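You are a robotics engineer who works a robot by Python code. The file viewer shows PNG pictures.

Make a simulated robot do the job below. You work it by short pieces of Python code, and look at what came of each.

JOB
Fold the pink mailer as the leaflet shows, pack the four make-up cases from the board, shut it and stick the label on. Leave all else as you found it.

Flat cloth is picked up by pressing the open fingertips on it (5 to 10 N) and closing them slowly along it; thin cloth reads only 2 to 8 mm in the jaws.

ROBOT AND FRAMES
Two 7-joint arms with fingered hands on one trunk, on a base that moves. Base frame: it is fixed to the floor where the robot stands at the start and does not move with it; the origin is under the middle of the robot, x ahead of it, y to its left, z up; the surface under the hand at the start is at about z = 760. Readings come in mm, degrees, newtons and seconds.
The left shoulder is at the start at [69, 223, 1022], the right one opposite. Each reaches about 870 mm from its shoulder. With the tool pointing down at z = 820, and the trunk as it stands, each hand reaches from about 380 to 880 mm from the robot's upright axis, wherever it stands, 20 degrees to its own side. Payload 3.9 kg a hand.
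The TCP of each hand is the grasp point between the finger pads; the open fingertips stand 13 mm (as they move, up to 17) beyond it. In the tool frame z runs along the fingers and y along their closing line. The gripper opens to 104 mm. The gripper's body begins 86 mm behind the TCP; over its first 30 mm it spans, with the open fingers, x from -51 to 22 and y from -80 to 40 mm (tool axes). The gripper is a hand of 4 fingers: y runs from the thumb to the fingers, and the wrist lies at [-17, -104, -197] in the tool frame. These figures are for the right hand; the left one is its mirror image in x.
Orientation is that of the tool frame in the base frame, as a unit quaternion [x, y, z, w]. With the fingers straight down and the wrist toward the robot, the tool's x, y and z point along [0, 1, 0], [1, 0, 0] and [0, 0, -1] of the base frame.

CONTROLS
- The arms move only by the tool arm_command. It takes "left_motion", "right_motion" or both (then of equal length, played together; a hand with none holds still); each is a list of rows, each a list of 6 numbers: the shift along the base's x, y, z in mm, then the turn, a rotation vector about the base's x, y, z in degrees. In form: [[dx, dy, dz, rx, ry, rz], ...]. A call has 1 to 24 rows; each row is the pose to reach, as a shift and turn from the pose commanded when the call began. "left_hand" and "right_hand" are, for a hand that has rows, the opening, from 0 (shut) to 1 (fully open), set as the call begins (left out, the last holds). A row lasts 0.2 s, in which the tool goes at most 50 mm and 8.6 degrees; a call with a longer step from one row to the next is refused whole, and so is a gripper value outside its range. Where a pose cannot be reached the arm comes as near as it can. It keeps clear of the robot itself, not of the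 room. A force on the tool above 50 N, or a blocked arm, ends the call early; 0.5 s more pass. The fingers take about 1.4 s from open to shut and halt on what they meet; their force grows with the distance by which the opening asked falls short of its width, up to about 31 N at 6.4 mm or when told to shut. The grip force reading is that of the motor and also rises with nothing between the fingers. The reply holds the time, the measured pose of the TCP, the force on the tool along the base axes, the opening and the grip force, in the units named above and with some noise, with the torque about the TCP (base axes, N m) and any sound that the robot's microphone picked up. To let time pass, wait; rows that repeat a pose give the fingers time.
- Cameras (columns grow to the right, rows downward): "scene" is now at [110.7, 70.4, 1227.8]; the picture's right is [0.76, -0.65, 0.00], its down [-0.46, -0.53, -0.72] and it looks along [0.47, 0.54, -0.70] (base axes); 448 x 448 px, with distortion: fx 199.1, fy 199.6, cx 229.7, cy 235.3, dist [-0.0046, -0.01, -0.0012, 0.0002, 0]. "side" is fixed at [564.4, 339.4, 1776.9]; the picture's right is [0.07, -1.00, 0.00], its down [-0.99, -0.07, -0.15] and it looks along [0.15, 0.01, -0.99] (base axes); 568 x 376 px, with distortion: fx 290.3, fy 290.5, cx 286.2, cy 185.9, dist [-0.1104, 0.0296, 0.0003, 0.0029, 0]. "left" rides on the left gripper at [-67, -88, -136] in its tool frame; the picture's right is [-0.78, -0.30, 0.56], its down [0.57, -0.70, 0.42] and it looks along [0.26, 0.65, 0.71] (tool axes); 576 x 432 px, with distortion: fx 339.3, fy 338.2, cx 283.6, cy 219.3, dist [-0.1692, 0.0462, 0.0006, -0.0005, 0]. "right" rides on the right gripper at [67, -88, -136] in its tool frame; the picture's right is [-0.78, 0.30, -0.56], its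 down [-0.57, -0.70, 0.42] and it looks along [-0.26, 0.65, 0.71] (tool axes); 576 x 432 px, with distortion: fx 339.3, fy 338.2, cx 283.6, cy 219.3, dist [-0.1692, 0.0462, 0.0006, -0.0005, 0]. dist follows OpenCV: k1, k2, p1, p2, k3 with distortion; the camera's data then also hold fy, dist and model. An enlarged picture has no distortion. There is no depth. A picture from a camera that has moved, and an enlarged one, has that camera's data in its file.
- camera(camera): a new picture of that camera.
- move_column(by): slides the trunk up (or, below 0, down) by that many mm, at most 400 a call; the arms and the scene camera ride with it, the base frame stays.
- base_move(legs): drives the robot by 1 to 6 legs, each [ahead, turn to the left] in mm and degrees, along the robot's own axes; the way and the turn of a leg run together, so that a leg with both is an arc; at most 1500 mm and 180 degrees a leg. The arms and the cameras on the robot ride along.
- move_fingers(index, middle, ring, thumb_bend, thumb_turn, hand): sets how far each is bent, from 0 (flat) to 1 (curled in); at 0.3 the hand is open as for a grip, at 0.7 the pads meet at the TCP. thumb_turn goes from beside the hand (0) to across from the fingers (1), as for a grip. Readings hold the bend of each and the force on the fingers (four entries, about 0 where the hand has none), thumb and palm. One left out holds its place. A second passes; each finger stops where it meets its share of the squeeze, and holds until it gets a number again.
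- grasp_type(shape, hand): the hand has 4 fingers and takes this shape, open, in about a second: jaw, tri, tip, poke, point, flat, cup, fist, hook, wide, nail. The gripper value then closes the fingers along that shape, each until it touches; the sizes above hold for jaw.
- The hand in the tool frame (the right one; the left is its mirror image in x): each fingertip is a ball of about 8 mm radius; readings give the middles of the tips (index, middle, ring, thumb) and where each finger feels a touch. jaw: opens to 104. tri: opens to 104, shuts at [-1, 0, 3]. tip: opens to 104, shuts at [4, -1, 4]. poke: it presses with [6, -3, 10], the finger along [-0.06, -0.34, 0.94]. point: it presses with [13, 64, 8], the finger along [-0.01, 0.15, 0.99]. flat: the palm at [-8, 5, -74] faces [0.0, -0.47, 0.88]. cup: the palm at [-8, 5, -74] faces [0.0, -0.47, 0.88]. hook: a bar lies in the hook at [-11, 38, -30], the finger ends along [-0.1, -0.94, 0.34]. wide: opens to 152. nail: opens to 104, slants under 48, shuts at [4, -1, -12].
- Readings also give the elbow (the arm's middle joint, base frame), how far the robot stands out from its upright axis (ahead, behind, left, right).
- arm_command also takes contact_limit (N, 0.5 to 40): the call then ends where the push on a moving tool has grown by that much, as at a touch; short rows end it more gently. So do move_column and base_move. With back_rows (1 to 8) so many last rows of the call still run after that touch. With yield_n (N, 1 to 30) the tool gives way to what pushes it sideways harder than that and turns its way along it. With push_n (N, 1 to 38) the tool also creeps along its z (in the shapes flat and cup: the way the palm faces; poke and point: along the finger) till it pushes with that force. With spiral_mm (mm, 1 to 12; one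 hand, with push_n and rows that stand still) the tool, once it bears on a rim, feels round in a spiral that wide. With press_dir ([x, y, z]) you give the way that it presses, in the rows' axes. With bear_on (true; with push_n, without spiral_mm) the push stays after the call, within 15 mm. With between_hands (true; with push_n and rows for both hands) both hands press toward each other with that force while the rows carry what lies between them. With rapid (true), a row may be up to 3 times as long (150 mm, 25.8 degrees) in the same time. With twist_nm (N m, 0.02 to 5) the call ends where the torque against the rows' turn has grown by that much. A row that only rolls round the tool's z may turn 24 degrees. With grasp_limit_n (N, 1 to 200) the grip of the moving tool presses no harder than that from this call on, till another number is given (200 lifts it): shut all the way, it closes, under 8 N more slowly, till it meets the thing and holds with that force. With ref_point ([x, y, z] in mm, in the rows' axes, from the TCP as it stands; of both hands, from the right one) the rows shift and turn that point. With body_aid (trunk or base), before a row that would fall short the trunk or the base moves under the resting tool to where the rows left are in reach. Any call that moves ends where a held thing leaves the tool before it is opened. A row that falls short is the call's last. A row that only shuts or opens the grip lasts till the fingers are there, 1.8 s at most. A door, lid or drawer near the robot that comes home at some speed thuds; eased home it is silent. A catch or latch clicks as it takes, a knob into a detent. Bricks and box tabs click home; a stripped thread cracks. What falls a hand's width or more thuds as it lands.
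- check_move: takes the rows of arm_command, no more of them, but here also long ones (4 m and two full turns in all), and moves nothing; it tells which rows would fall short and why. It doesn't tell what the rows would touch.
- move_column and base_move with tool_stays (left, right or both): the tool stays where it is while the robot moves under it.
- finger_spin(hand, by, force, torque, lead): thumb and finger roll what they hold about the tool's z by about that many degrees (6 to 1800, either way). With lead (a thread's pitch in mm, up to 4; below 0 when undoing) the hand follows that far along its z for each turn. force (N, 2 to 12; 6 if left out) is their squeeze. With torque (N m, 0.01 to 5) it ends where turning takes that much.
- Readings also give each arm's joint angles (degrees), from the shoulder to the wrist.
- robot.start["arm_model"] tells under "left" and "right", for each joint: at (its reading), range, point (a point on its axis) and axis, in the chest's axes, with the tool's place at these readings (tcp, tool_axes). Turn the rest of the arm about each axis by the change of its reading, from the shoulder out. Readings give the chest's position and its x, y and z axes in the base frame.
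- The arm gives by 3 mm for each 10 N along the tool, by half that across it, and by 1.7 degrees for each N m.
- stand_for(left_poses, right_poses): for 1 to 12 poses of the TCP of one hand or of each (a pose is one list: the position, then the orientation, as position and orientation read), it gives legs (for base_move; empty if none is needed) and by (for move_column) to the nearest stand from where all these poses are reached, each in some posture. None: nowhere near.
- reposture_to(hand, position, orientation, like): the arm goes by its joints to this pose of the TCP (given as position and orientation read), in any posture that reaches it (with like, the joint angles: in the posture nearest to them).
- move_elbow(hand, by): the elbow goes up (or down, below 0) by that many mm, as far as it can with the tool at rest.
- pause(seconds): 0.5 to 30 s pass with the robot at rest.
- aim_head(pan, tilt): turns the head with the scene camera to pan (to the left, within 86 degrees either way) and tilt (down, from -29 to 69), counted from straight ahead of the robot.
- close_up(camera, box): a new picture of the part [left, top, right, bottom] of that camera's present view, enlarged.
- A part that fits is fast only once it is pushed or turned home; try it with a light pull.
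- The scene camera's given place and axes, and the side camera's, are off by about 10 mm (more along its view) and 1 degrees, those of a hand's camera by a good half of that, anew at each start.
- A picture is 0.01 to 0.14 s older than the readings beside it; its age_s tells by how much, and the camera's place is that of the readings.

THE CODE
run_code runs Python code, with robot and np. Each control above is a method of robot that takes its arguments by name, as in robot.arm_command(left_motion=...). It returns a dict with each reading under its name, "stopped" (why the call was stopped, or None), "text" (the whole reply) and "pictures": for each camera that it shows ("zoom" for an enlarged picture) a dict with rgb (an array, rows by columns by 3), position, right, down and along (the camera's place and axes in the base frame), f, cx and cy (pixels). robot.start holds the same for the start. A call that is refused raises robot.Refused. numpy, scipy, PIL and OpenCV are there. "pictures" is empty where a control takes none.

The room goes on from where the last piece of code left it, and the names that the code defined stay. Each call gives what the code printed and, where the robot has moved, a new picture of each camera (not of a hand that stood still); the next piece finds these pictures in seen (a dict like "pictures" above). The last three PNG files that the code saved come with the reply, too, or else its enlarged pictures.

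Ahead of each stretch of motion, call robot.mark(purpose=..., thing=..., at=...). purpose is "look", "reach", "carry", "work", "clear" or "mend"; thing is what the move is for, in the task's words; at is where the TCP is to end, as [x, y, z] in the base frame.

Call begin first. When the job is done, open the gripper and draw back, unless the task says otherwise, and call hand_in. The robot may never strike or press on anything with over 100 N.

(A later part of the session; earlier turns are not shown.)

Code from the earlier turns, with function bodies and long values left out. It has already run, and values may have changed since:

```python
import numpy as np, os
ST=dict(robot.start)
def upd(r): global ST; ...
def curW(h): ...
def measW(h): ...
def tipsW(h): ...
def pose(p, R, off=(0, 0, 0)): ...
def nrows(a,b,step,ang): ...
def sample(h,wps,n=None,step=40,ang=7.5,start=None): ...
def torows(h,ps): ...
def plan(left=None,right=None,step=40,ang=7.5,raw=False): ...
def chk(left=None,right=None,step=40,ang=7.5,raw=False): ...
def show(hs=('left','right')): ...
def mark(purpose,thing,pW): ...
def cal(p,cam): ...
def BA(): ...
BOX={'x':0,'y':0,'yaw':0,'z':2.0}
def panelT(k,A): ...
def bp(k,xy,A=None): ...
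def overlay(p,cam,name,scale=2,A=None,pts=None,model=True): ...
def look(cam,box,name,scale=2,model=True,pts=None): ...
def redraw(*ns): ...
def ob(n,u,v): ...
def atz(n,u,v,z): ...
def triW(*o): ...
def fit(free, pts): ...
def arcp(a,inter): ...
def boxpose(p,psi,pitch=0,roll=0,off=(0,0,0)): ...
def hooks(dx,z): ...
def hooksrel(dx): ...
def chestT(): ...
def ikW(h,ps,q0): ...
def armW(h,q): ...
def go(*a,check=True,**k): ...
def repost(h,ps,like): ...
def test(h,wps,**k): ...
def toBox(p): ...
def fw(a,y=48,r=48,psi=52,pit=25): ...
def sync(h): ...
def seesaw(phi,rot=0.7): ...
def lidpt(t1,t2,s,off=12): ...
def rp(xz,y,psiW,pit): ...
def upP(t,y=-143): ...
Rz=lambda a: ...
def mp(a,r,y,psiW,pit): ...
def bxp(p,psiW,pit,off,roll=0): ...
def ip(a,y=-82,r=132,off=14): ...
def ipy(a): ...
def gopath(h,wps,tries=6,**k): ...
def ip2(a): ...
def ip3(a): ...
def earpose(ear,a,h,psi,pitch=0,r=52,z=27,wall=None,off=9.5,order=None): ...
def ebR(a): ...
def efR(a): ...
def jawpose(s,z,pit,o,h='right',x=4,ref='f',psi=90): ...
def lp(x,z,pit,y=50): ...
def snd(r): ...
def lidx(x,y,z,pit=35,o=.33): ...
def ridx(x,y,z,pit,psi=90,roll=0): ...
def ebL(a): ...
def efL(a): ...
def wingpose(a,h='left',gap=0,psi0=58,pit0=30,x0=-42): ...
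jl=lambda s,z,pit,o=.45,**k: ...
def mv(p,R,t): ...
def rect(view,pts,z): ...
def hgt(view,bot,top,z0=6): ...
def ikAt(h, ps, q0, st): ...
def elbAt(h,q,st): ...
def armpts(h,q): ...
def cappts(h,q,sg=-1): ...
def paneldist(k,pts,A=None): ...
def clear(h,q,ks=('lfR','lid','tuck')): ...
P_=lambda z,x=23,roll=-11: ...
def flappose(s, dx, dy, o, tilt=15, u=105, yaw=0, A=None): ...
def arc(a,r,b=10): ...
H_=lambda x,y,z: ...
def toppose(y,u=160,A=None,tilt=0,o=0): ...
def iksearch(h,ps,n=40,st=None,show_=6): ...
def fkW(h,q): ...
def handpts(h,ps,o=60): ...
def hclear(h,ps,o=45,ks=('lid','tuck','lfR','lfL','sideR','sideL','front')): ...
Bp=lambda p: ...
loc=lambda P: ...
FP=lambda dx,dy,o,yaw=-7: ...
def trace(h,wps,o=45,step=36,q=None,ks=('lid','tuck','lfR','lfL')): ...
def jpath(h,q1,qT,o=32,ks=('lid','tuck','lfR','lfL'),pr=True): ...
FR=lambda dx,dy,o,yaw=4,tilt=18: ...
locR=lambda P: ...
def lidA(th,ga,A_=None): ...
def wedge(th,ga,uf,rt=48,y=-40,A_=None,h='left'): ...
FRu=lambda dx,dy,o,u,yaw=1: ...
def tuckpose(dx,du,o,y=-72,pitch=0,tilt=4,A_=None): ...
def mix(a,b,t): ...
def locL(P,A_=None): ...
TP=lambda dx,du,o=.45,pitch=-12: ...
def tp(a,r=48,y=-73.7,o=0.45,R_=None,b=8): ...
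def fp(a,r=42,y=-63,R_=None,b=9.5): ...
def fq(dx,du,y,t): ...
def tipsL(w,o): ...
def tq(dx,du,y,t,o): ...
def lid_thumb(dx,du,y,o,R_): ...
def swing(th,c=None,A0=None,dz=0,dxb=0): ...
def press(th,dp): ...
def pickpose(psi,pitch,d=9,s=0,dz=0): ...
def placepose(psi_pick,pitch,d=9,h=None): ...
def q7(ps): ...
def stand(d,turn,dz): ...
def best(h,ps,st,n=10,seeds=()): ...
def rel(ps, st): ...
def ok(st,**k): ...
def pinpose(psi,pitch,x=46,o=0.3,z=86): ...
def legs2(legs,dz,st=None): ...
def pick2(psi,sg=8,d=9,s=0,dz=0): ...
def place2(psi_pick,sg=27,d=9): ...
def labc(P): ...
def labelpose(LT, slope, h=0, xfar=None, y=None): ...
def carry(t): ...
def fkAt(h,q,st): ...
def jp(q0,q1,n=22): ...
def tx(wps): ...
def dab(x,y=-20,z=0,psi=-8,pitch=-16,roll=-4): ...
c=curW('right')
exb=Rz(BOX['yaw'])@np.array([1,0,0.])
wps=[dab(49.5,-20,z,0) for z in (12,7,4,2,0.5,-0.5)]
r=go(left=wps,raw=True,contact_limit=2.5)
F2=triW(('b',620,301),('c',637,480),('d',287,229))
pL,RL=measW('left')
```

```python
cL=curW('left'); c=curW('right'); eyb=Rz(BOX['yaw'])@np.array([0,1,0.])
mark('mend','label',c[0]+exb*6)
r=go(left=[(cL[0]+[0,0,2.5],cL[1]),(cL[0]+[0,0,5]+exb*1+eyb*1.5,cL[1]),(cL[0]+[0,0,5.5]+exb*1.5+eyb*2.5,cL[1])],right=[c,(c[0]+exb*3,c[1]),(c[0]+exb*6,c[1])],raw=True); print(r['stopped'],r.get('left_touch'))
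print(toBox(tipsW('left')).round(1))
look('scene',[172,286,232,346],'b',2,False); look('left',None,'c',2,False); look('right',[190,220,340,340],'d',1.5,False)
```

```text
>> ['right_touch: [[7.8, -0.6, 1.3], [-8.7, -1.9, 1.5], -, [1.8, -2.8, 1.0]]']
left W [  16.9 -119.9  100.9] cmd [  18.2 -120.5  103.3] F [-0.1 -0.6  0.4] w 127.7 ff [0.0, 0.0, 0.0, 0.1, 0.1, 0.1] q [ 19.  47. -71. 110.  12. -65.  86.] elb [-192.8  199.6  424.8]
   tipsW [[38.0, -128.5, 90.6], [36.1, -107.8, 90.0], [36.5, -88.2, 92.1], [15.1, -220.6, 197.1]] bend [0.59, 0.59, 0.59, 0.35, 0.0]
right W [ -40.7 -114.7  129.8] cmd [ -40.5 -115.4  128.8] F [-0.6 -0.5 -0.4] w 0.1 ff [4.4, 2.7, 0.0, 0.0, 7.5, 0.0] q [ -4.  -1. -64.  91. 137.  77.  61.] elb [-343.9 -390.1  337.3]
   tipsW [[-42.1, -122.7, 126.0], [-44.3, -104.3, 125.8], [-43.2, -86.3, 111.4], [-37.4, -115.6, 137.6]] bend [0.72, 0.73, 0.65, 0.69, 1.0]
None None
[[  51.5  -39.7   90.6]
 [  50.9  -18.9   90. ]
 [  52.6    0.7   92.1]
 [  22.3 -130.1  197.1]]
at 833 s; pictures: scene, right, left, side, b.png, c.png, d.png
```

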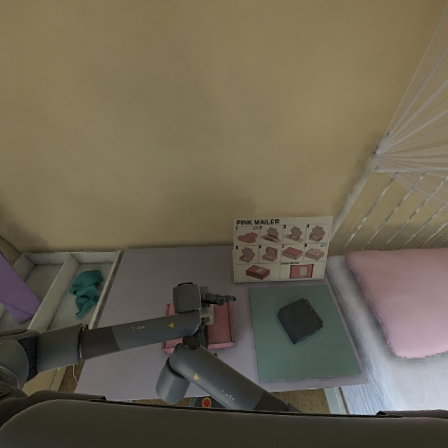

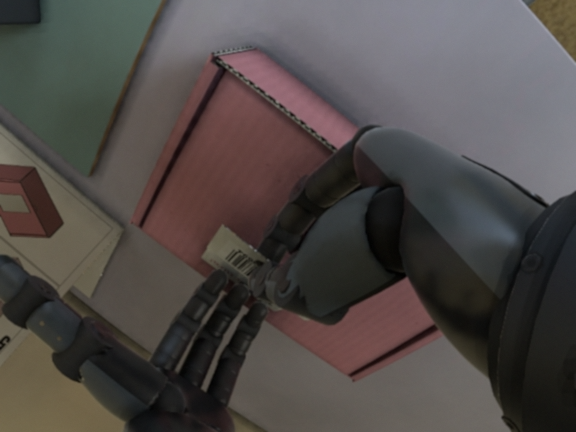

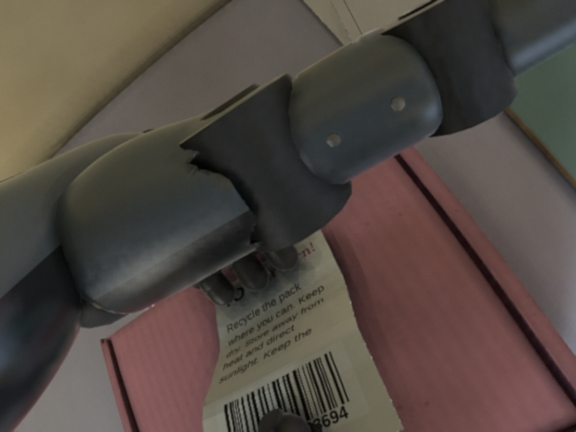

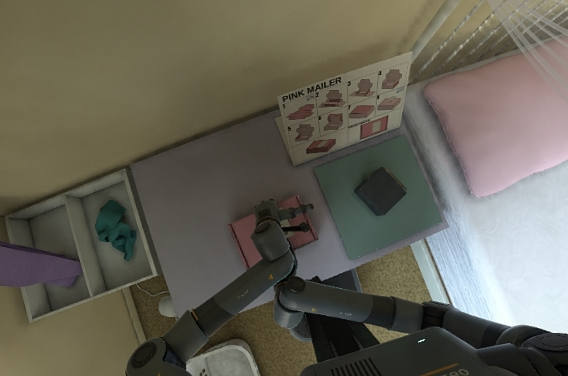

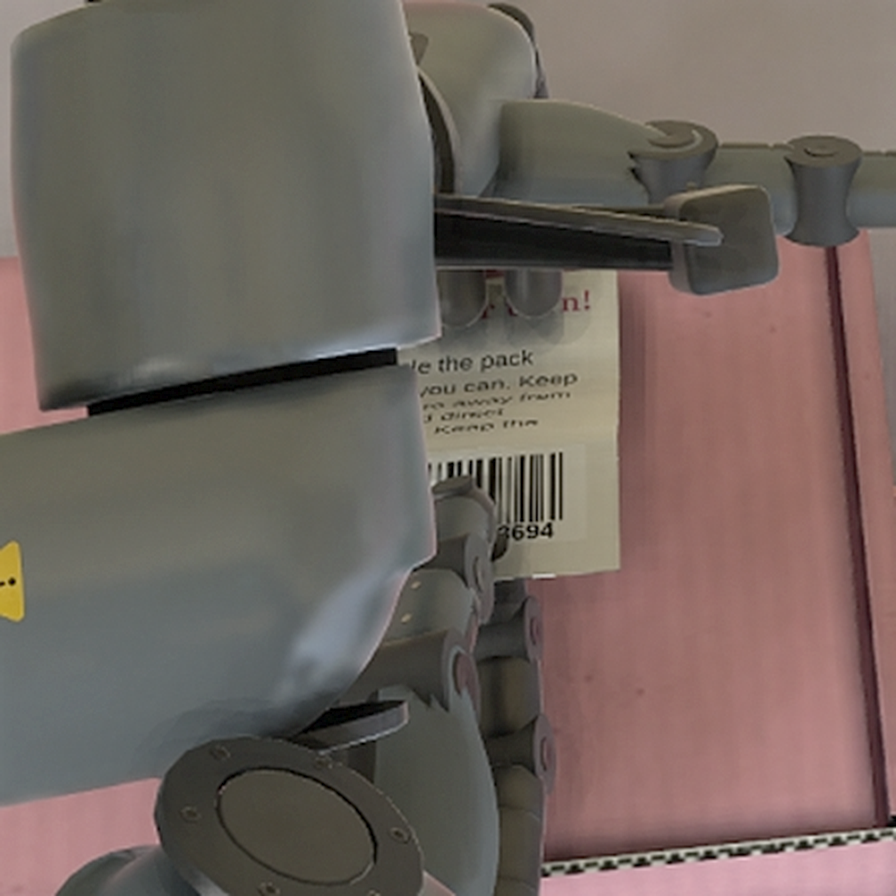

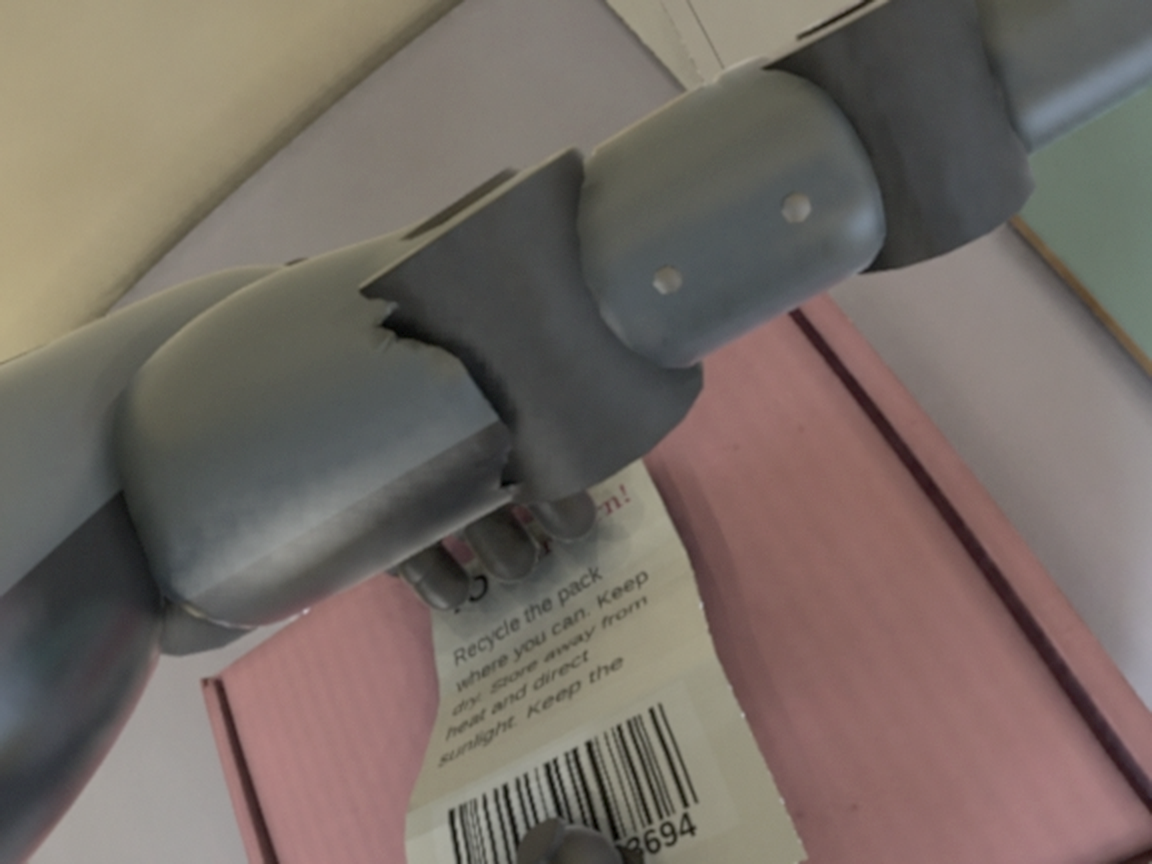

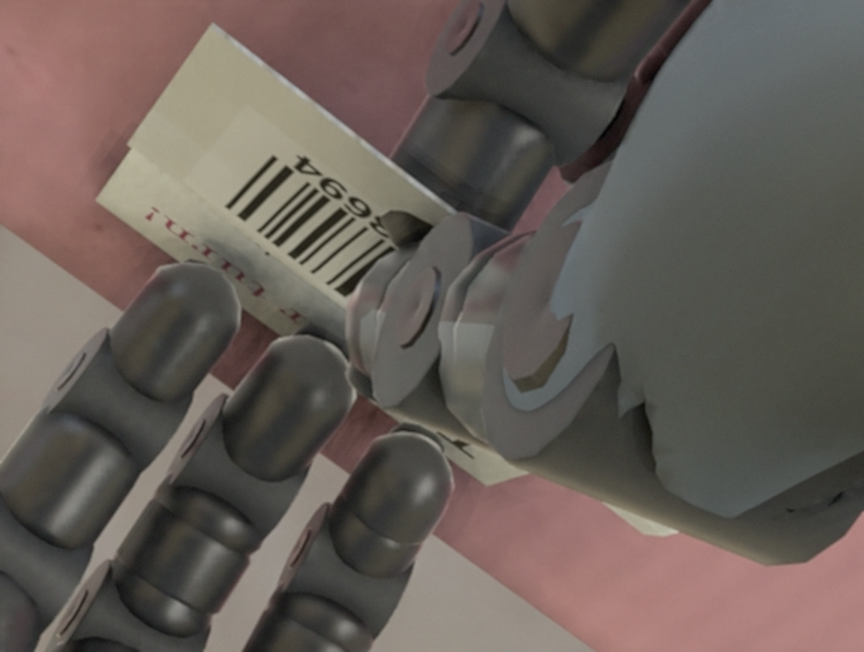

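```python
print(toBox(atz('d',96,200,77.5)))
sync('left'); cL=curW('left')
mark('work','label',cL[0]+[0,0,-5])
r=go(left=[(cL[0]+[0,0,-z],cL[1]) for z in (1.5,3,4,5,6)],raw=True,contact_limit=2.5); print(r['stopped'],r.get('left_touch'))
print(toBox(tipsW('left')).round(1))
look('scene',[172,286,232,346],'b',2,False); look('left',None,'c',2,False); look('right',[190,220,340,340],'d',1.5,False)
```

```text
[ 56.7 -58.2  77.5]
>> ['left_touch: [-, [16.7, 23.0, 13.2], -, -]', 'right_touch: [[7.7, -0.1, 0.9], [-7.9, -2.2, 3.2], -, [1.6, -1.7, 0.7]]']
STOPPED stopped in row 5 (left hand): the force on the tool changed by as much as was asked; the commanded pose now lies on the row's line, as far along as the tool got
left W [  17.3 -119.1   97.8] cmd [  17.3 -119.1   97.8] F [-0.9 -0.1  2.4] w 127.7 ff [0.0, 2.3, 0.1, 0.0, 0.0, 0.0] q [ 19.  46. -71. 109.  12. -64.  86.] elb [-195.   197.7  424.3]
   tipsW [[38.4, -127.8, 87.6], [38.8, -106.9, 85.3], [36.9, -87.5, 89.1], [14.9, -220.2, 193.7]] bend [0.59, 0.57, 0.59, 0.35, 0.0]
stopped in row 5 (left hand): the force on the tool changed by as much as was asked; the commanded pose now lies on the row's line, as far along as the tool got [None, [16.7, 23.0, 13.2], None, None]
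[[  51.8  -39.    87.6]
 [  53.7  -18.2   85.3]
 [  53.1    1.3   89.1]
 [  22.2 -129.6  193.7]]
at 834 s; pictures: scene, left, side, b.png, c.png, d.png
```

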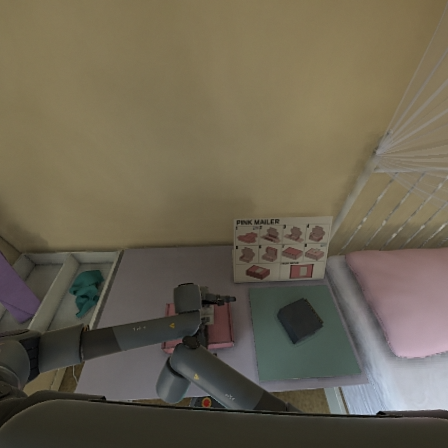

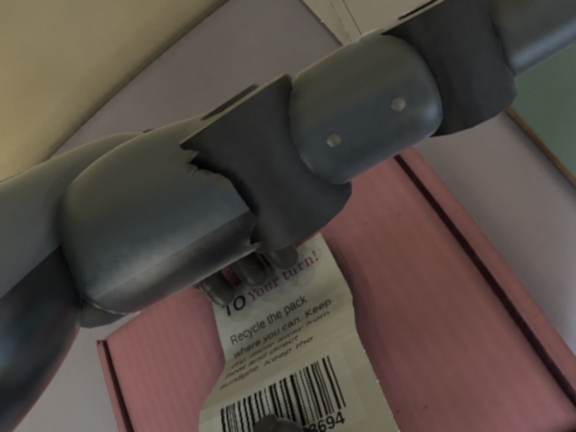

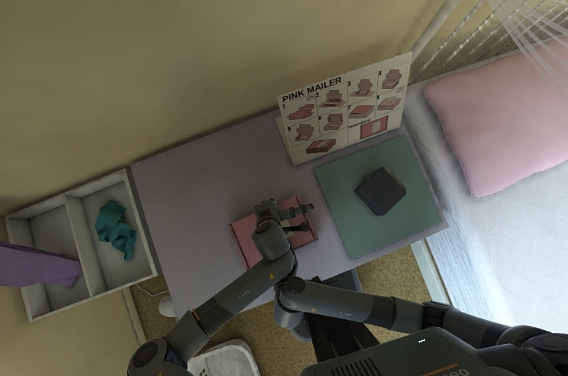

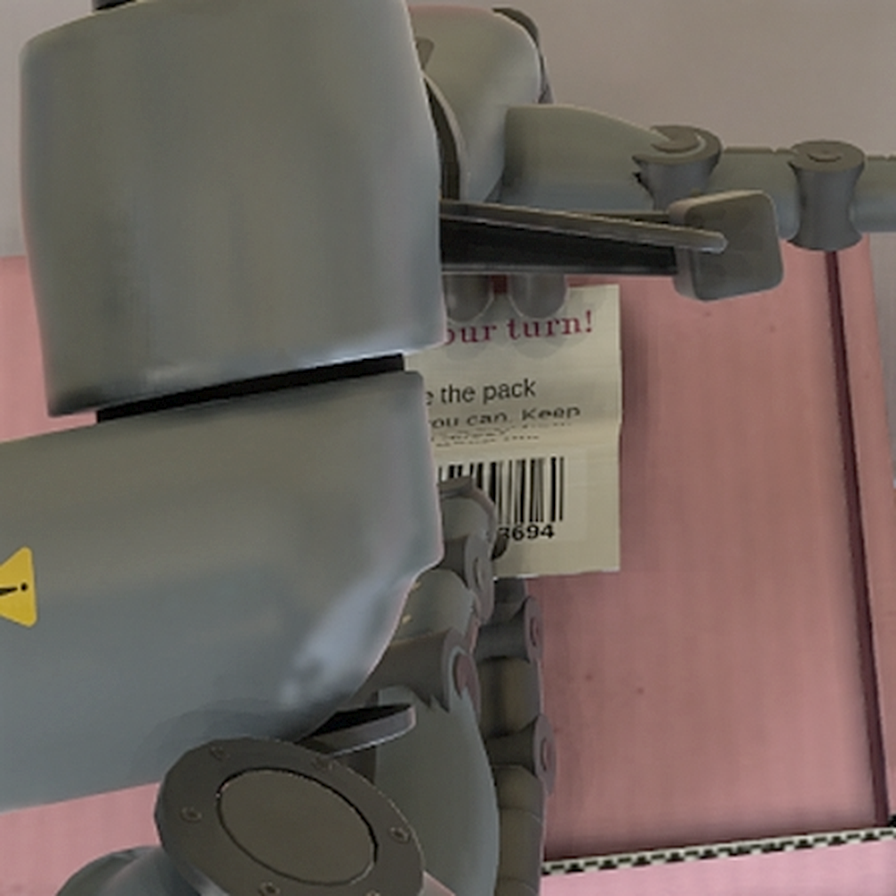

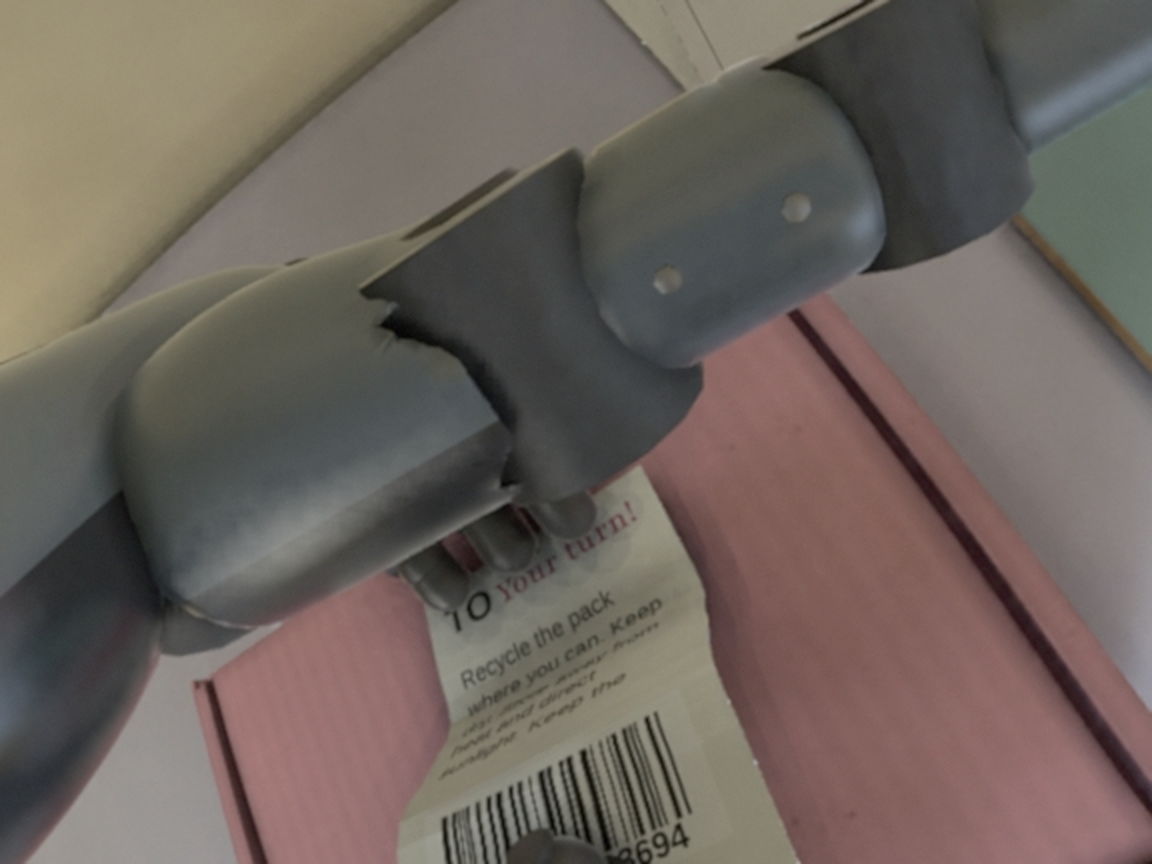

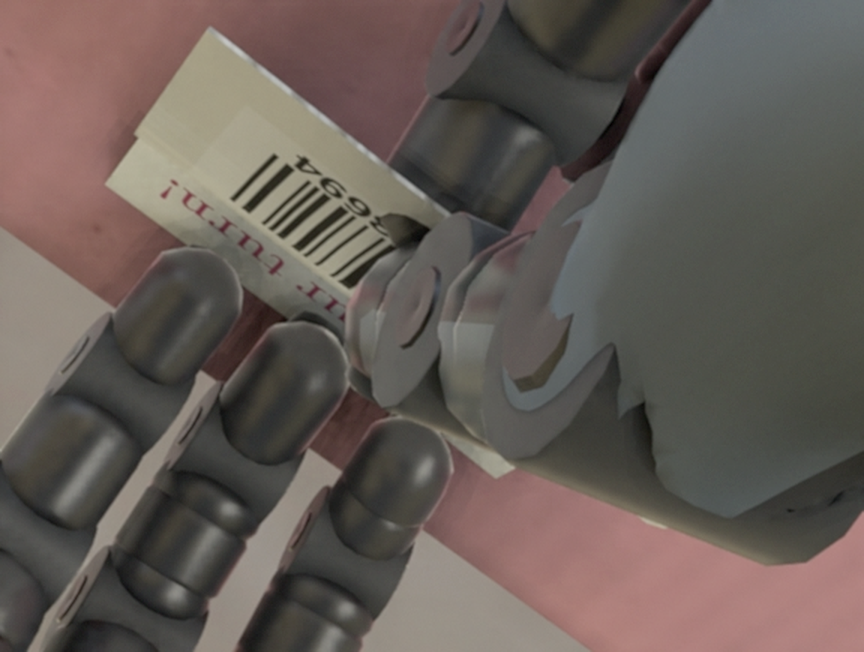

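```python
print(toBox(atz('b',620,284,77.5)))
cL=curW('left')
mark('work','label',cL[0]+[0,0,-3])
r=go(left=[(cL[0]+[0,0,-z],cL[1]) for z in (1.5,3,4)],raw=True,contact_limit=4); print(r['stopped'],r.get('left_touch'))
mark('clear','label',curW('right')[0])
r=upd(robot.move_fingers(hand='right',thumb_bend=0.5)); show(['right']); print(r.get('right_touch'))
look('scene',[172,286,232,346],'b',2,False); look('left',None,'c',2,False); look('right',[150,190,380,370],'d',1.5,False)
```

```text
[ 55.5 -57.3  77.5]
>> ['left_touch: [-, [15.6, 27.3, 14.0], -, -]', 'right_touch: [[7.8, -1.0, 0.7], [-8.0, -1.9, 1.8], -, [2.2, -2.1, 0.6]]']
STOPPED stopped in row 3 (left hand): the force on the tool changed by as much as was asked; the commanded pose now lies on the row's line, as far along as the tool got
left W [  18.4 -120.4   97.2] cmd [  18.4 -120.4   97.2] F [ 0.1 -0.5  5.7] w 128.1 ff [0.1, 5.2, 0.0, 0.0, 0.0, 0.1] q [ 19.  46. -71. 109.  12. -64.  86.] elb [-193.6  197.   420.8]
   tipsW [[39.6, -128.6, 87.5], [44.4, -109.1, 83.6], [38.1, -88.7, 88.6], [15.7, -221.5, 193.0]] bend [0.58, 0.53, 0.59, 0.35, 0.0]
stopped in row 3 (left hand): the force on the tool changed by as much as was asked; the commanded pose now lies on the row's line, as far along as the tool got [None, [15.6, 27.3, 14.0], None, None]
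right W [ -40.3 -115.6  128.9] cmd [ -40.5 -115.4  128.8] F [ 0.1 -0.  -0.8] w 16.4 ff [1.1, 0.0, 0.0, 0.1, 0.0, 0.1] q [ -4.  -1. -64.  91. 137.  77.  61.] elb [-343.9 -390.1  337.3]
   tipsW [[-44.0, -121.4, 135.6], [-45.8, -103.7, 131.9], [-42.8, -87.2, 110.5], [-30.5, -109.6, 161.5]] bend [0.76, 0.76, 0.65, 0.6, 1.0]
[[6.8, -11.0, -2.7], None, None, None]
at 839 s; pictures: scene, right, side, b.png, c.png, d.png
```

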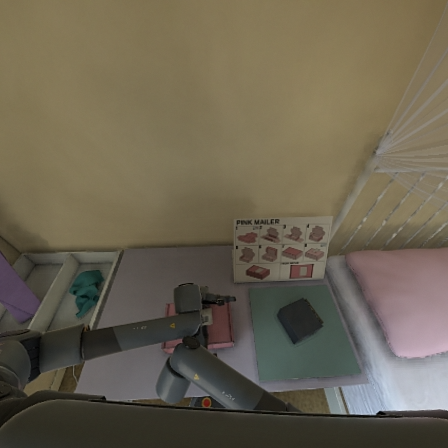

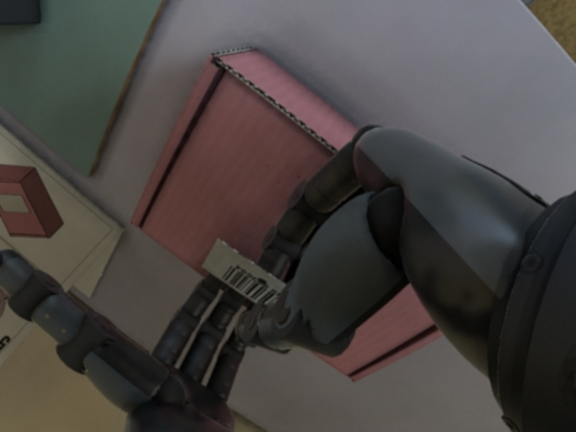

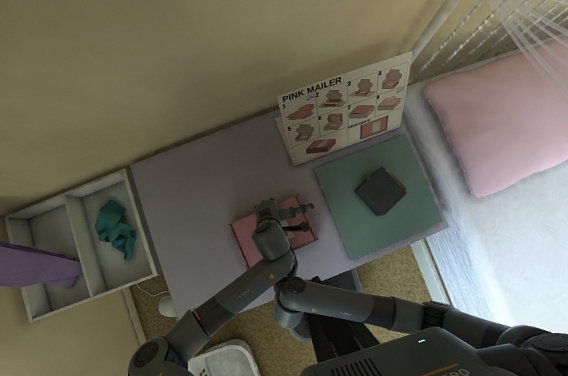

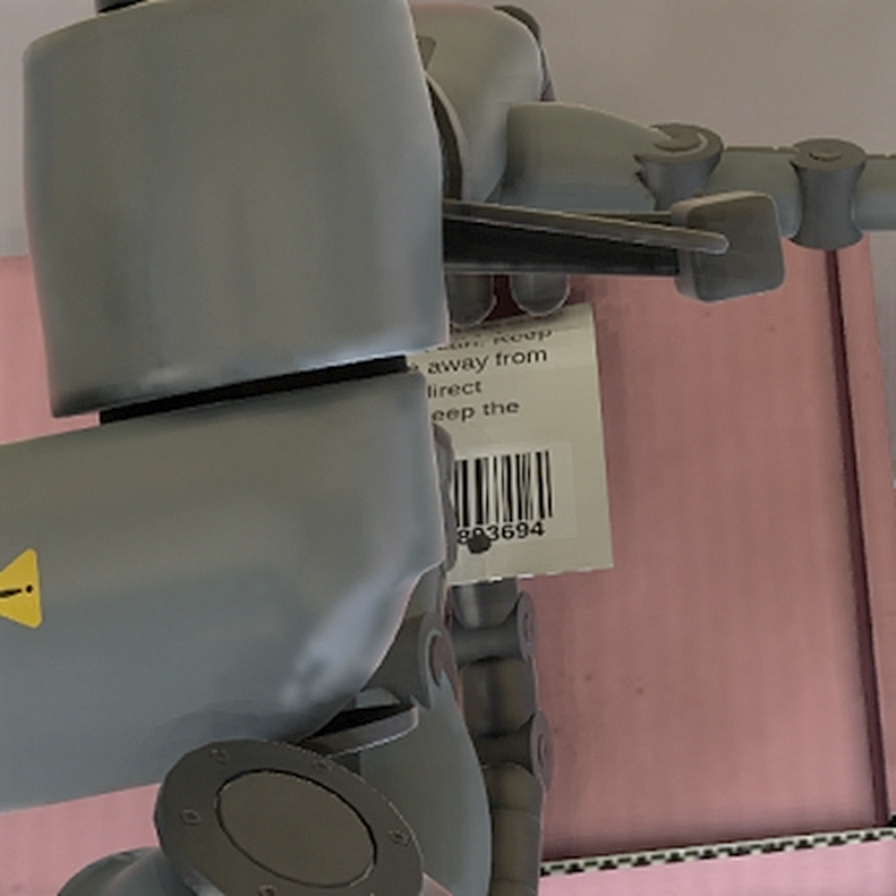

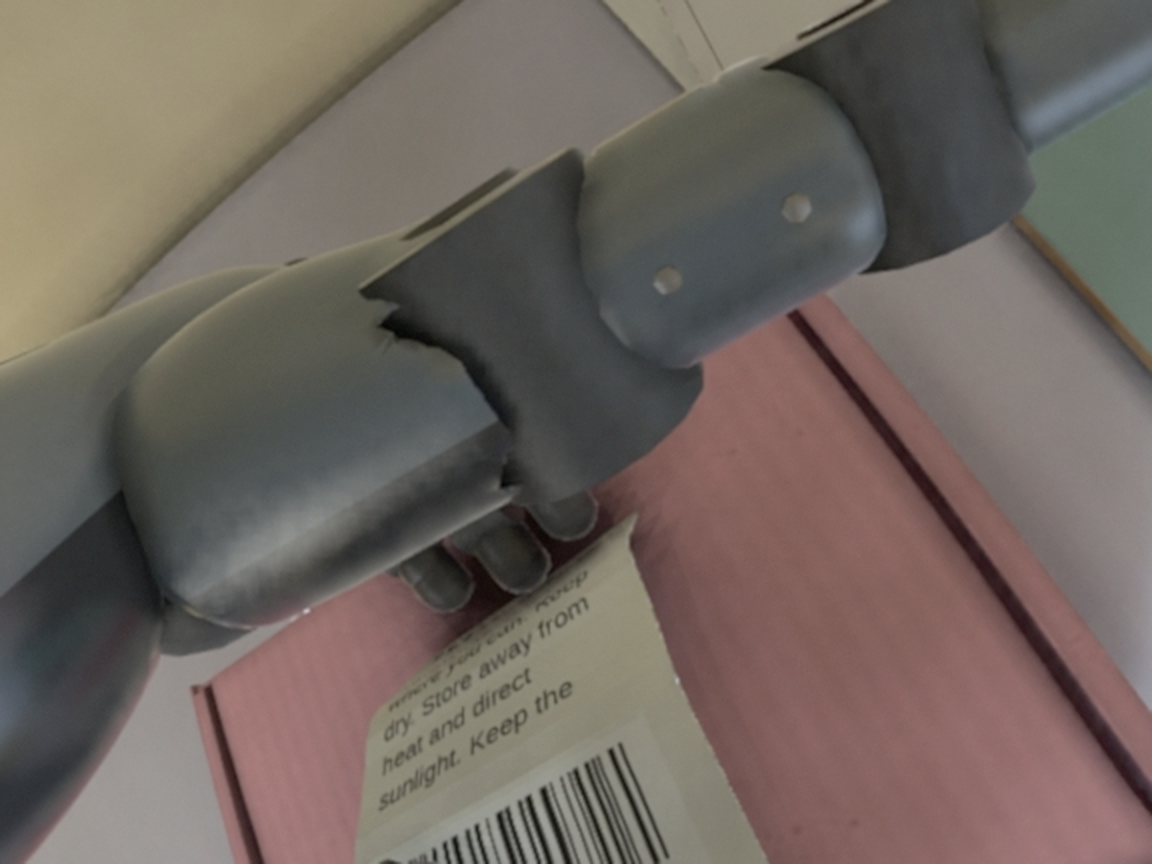

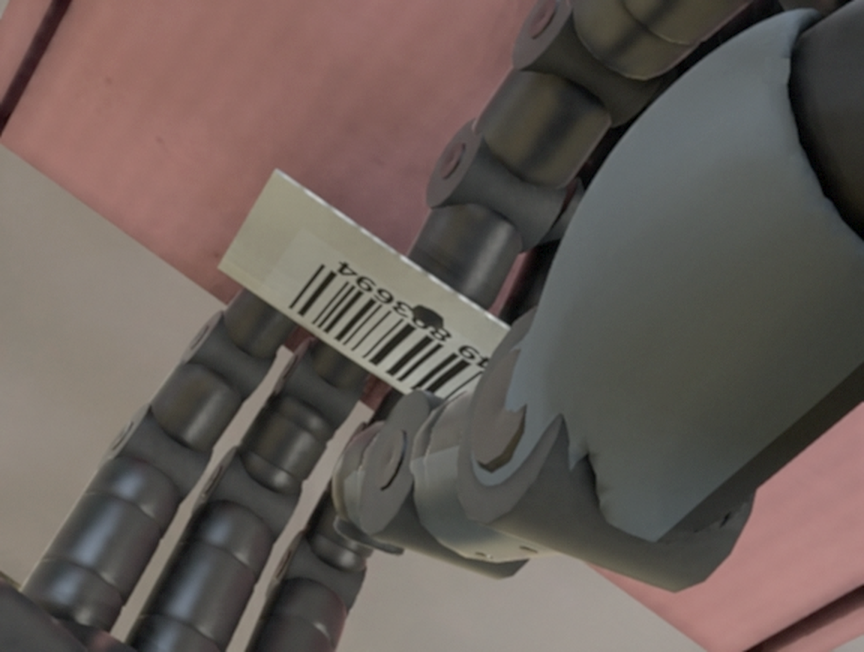

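```python
look('side',[252,195,302,245],'a',2,False); look('left',[160,230,400,432],'c2',2,False); look('scene',[188,296,222,330],'b2',2,False)
print(toBox(tipsW('right')).round(1),ST['right_fingertips']); print(toBox(tipsW('left')).round(1))
print('near right',toBox(triW(('b',612,568),('d',277,169))[0]),'crest right',toBox(triW(('b',593,304),('c',630,535))[0]), toBox(triW(('b',593,304),('c',637,513))[0]), toBox(atz('c',637,513,77.5)))
```

```text
[[-29.9 -27.1 135.6]
 [-30.5  -9.3 131.9]
 [-26.4   7.  110.5]
 [-15.6 -16.1 161.5]] [[6.8, -4.9, -4.8], [-11.2, -3.2, -6.6], [-30.6, 14.5, 0.2], [-1.5, -34.5, 2.1]]
[[  51.7  -40.1   88.1]
 [  53.   -20.5   83.9]
 [  53.8    0.    88.8]
 [  22.2 -131.   193.1]]
near right [-36.4 -55.3 144.7] crest right [ 34.3 -53.2 110.9] [ 46.3 -51.5  82.3] [ 45.3 -51.8  77.5]
at 839 s; pictures: a.png, c2.png, b2.png
```

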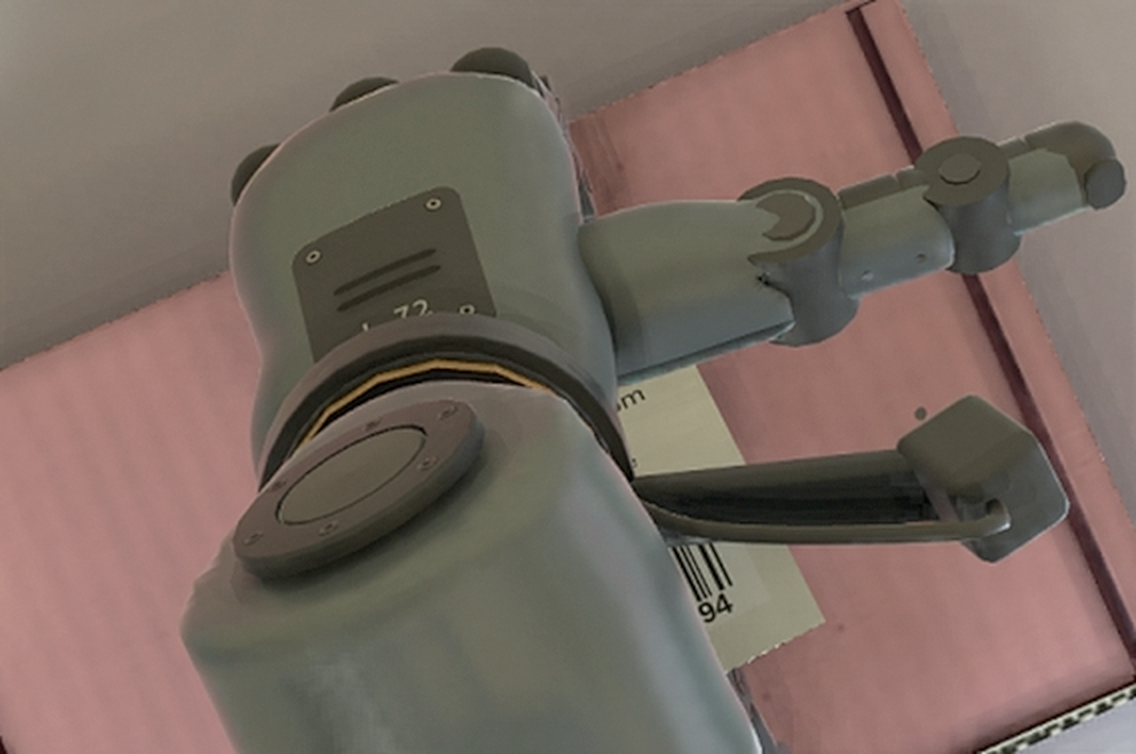

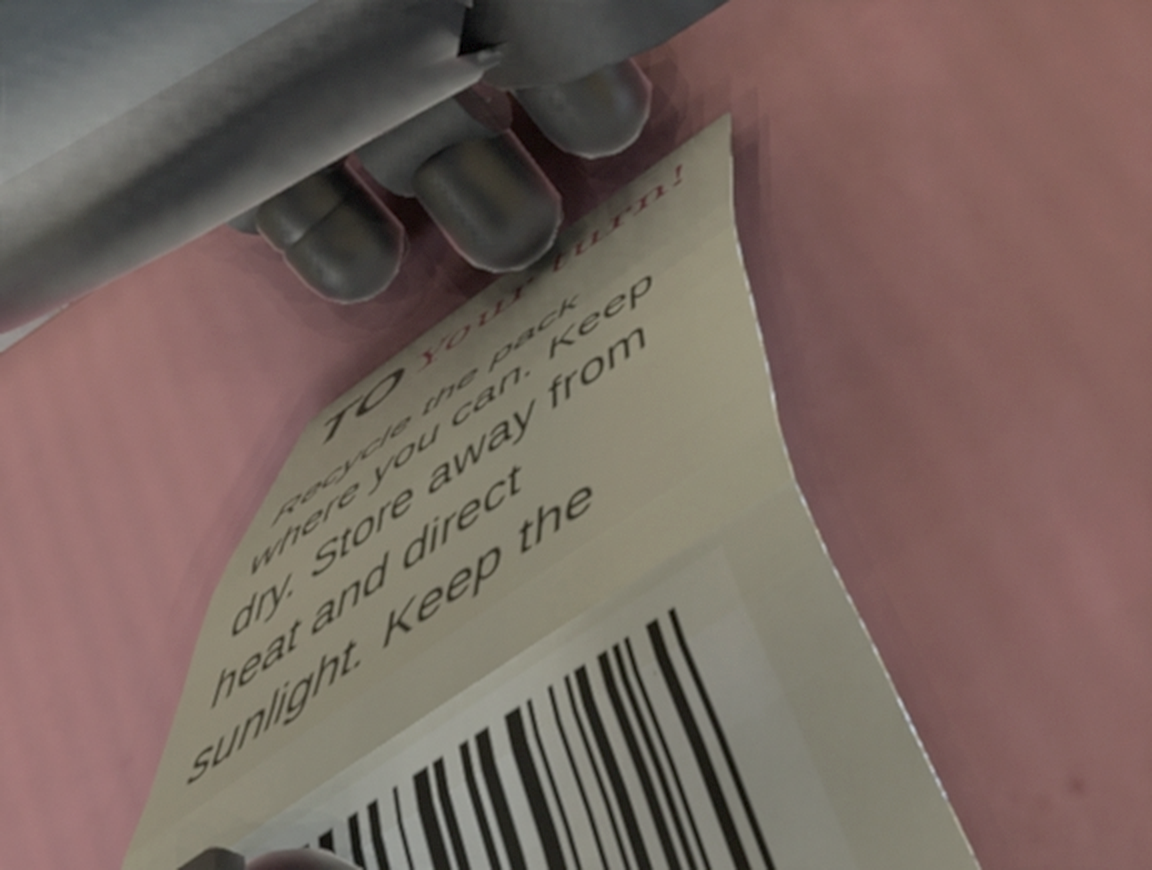

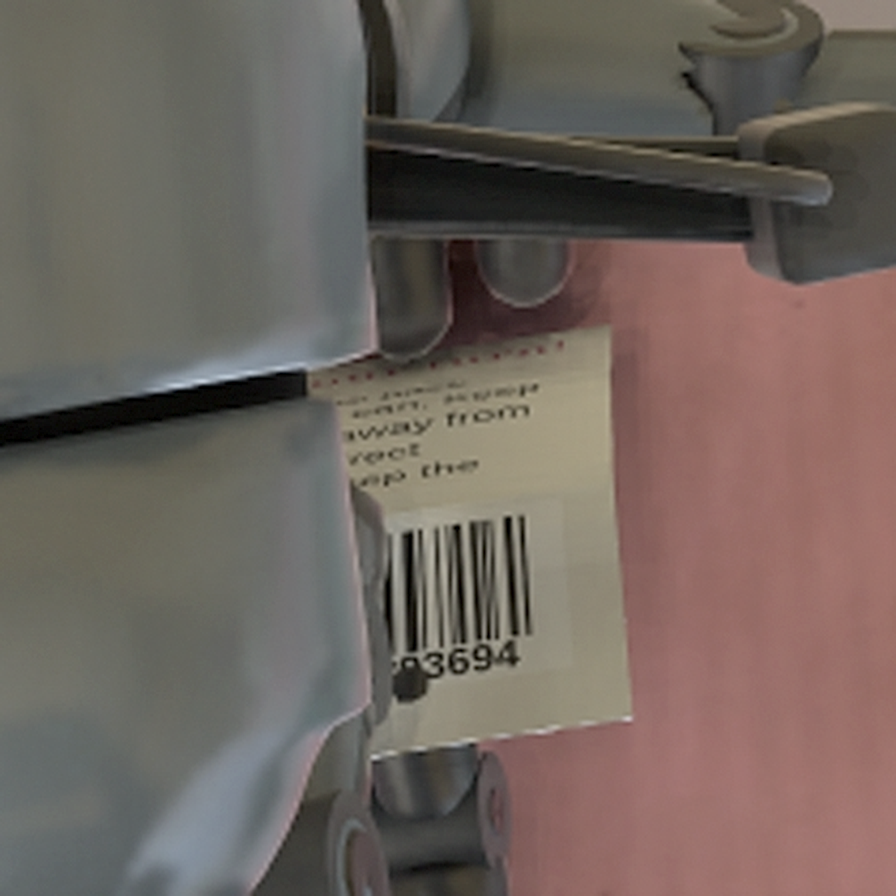

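```python
cL=curW('left')
mark('mend','label',cL[0]+[0,0,22])
r=go(left=[(cL[0]+[0,0,z]+exb*x,cL[1]) for x,z in ((1,4),(2,10),(2,18),(0,26))],raw=True); print(r['stopped'])
print(toBox(tipsW('left')).round(1))
look('scene',[188,296,222,330],'b2',2,False); look('left',[160,200,420,432],'c2',2,False)
look('right',[150,190,380,370],'d',1.5,False)
```

```text
>> ['right_touch: [[7.3, -14.3, -6.4], -, -, -]']
left W [  17.9 -120.2  121.8] cmd [  18.4 -120.4  123.2] F [ 0.2  0.1 -0.2] w 127.9 ff [0.0, 0.1, 0.0, 0.0, 0.1, 0.0] q [ 19.  48. -70. 114.  13. -67.  86.] elb [-192.1  202.8  431.4]
   tipsW [[38.2, -128.6, 112.5], [32.2, -109.1, 107.0], [37.5, -88.5, 113.1], [15.8, -221.2, 217.8]] bend [0.59, 0.58, 0.59, 0.35, 0.0]
None
[[  51.6  -39.8  112.5]
 [  47.   -20.   107. ]
 [  53.7    0.3  113.1]
 [  23.  -130.6  217.8]]
at 842 s; pictures: scene, left, side, b2.png, c2.png, d.png
```

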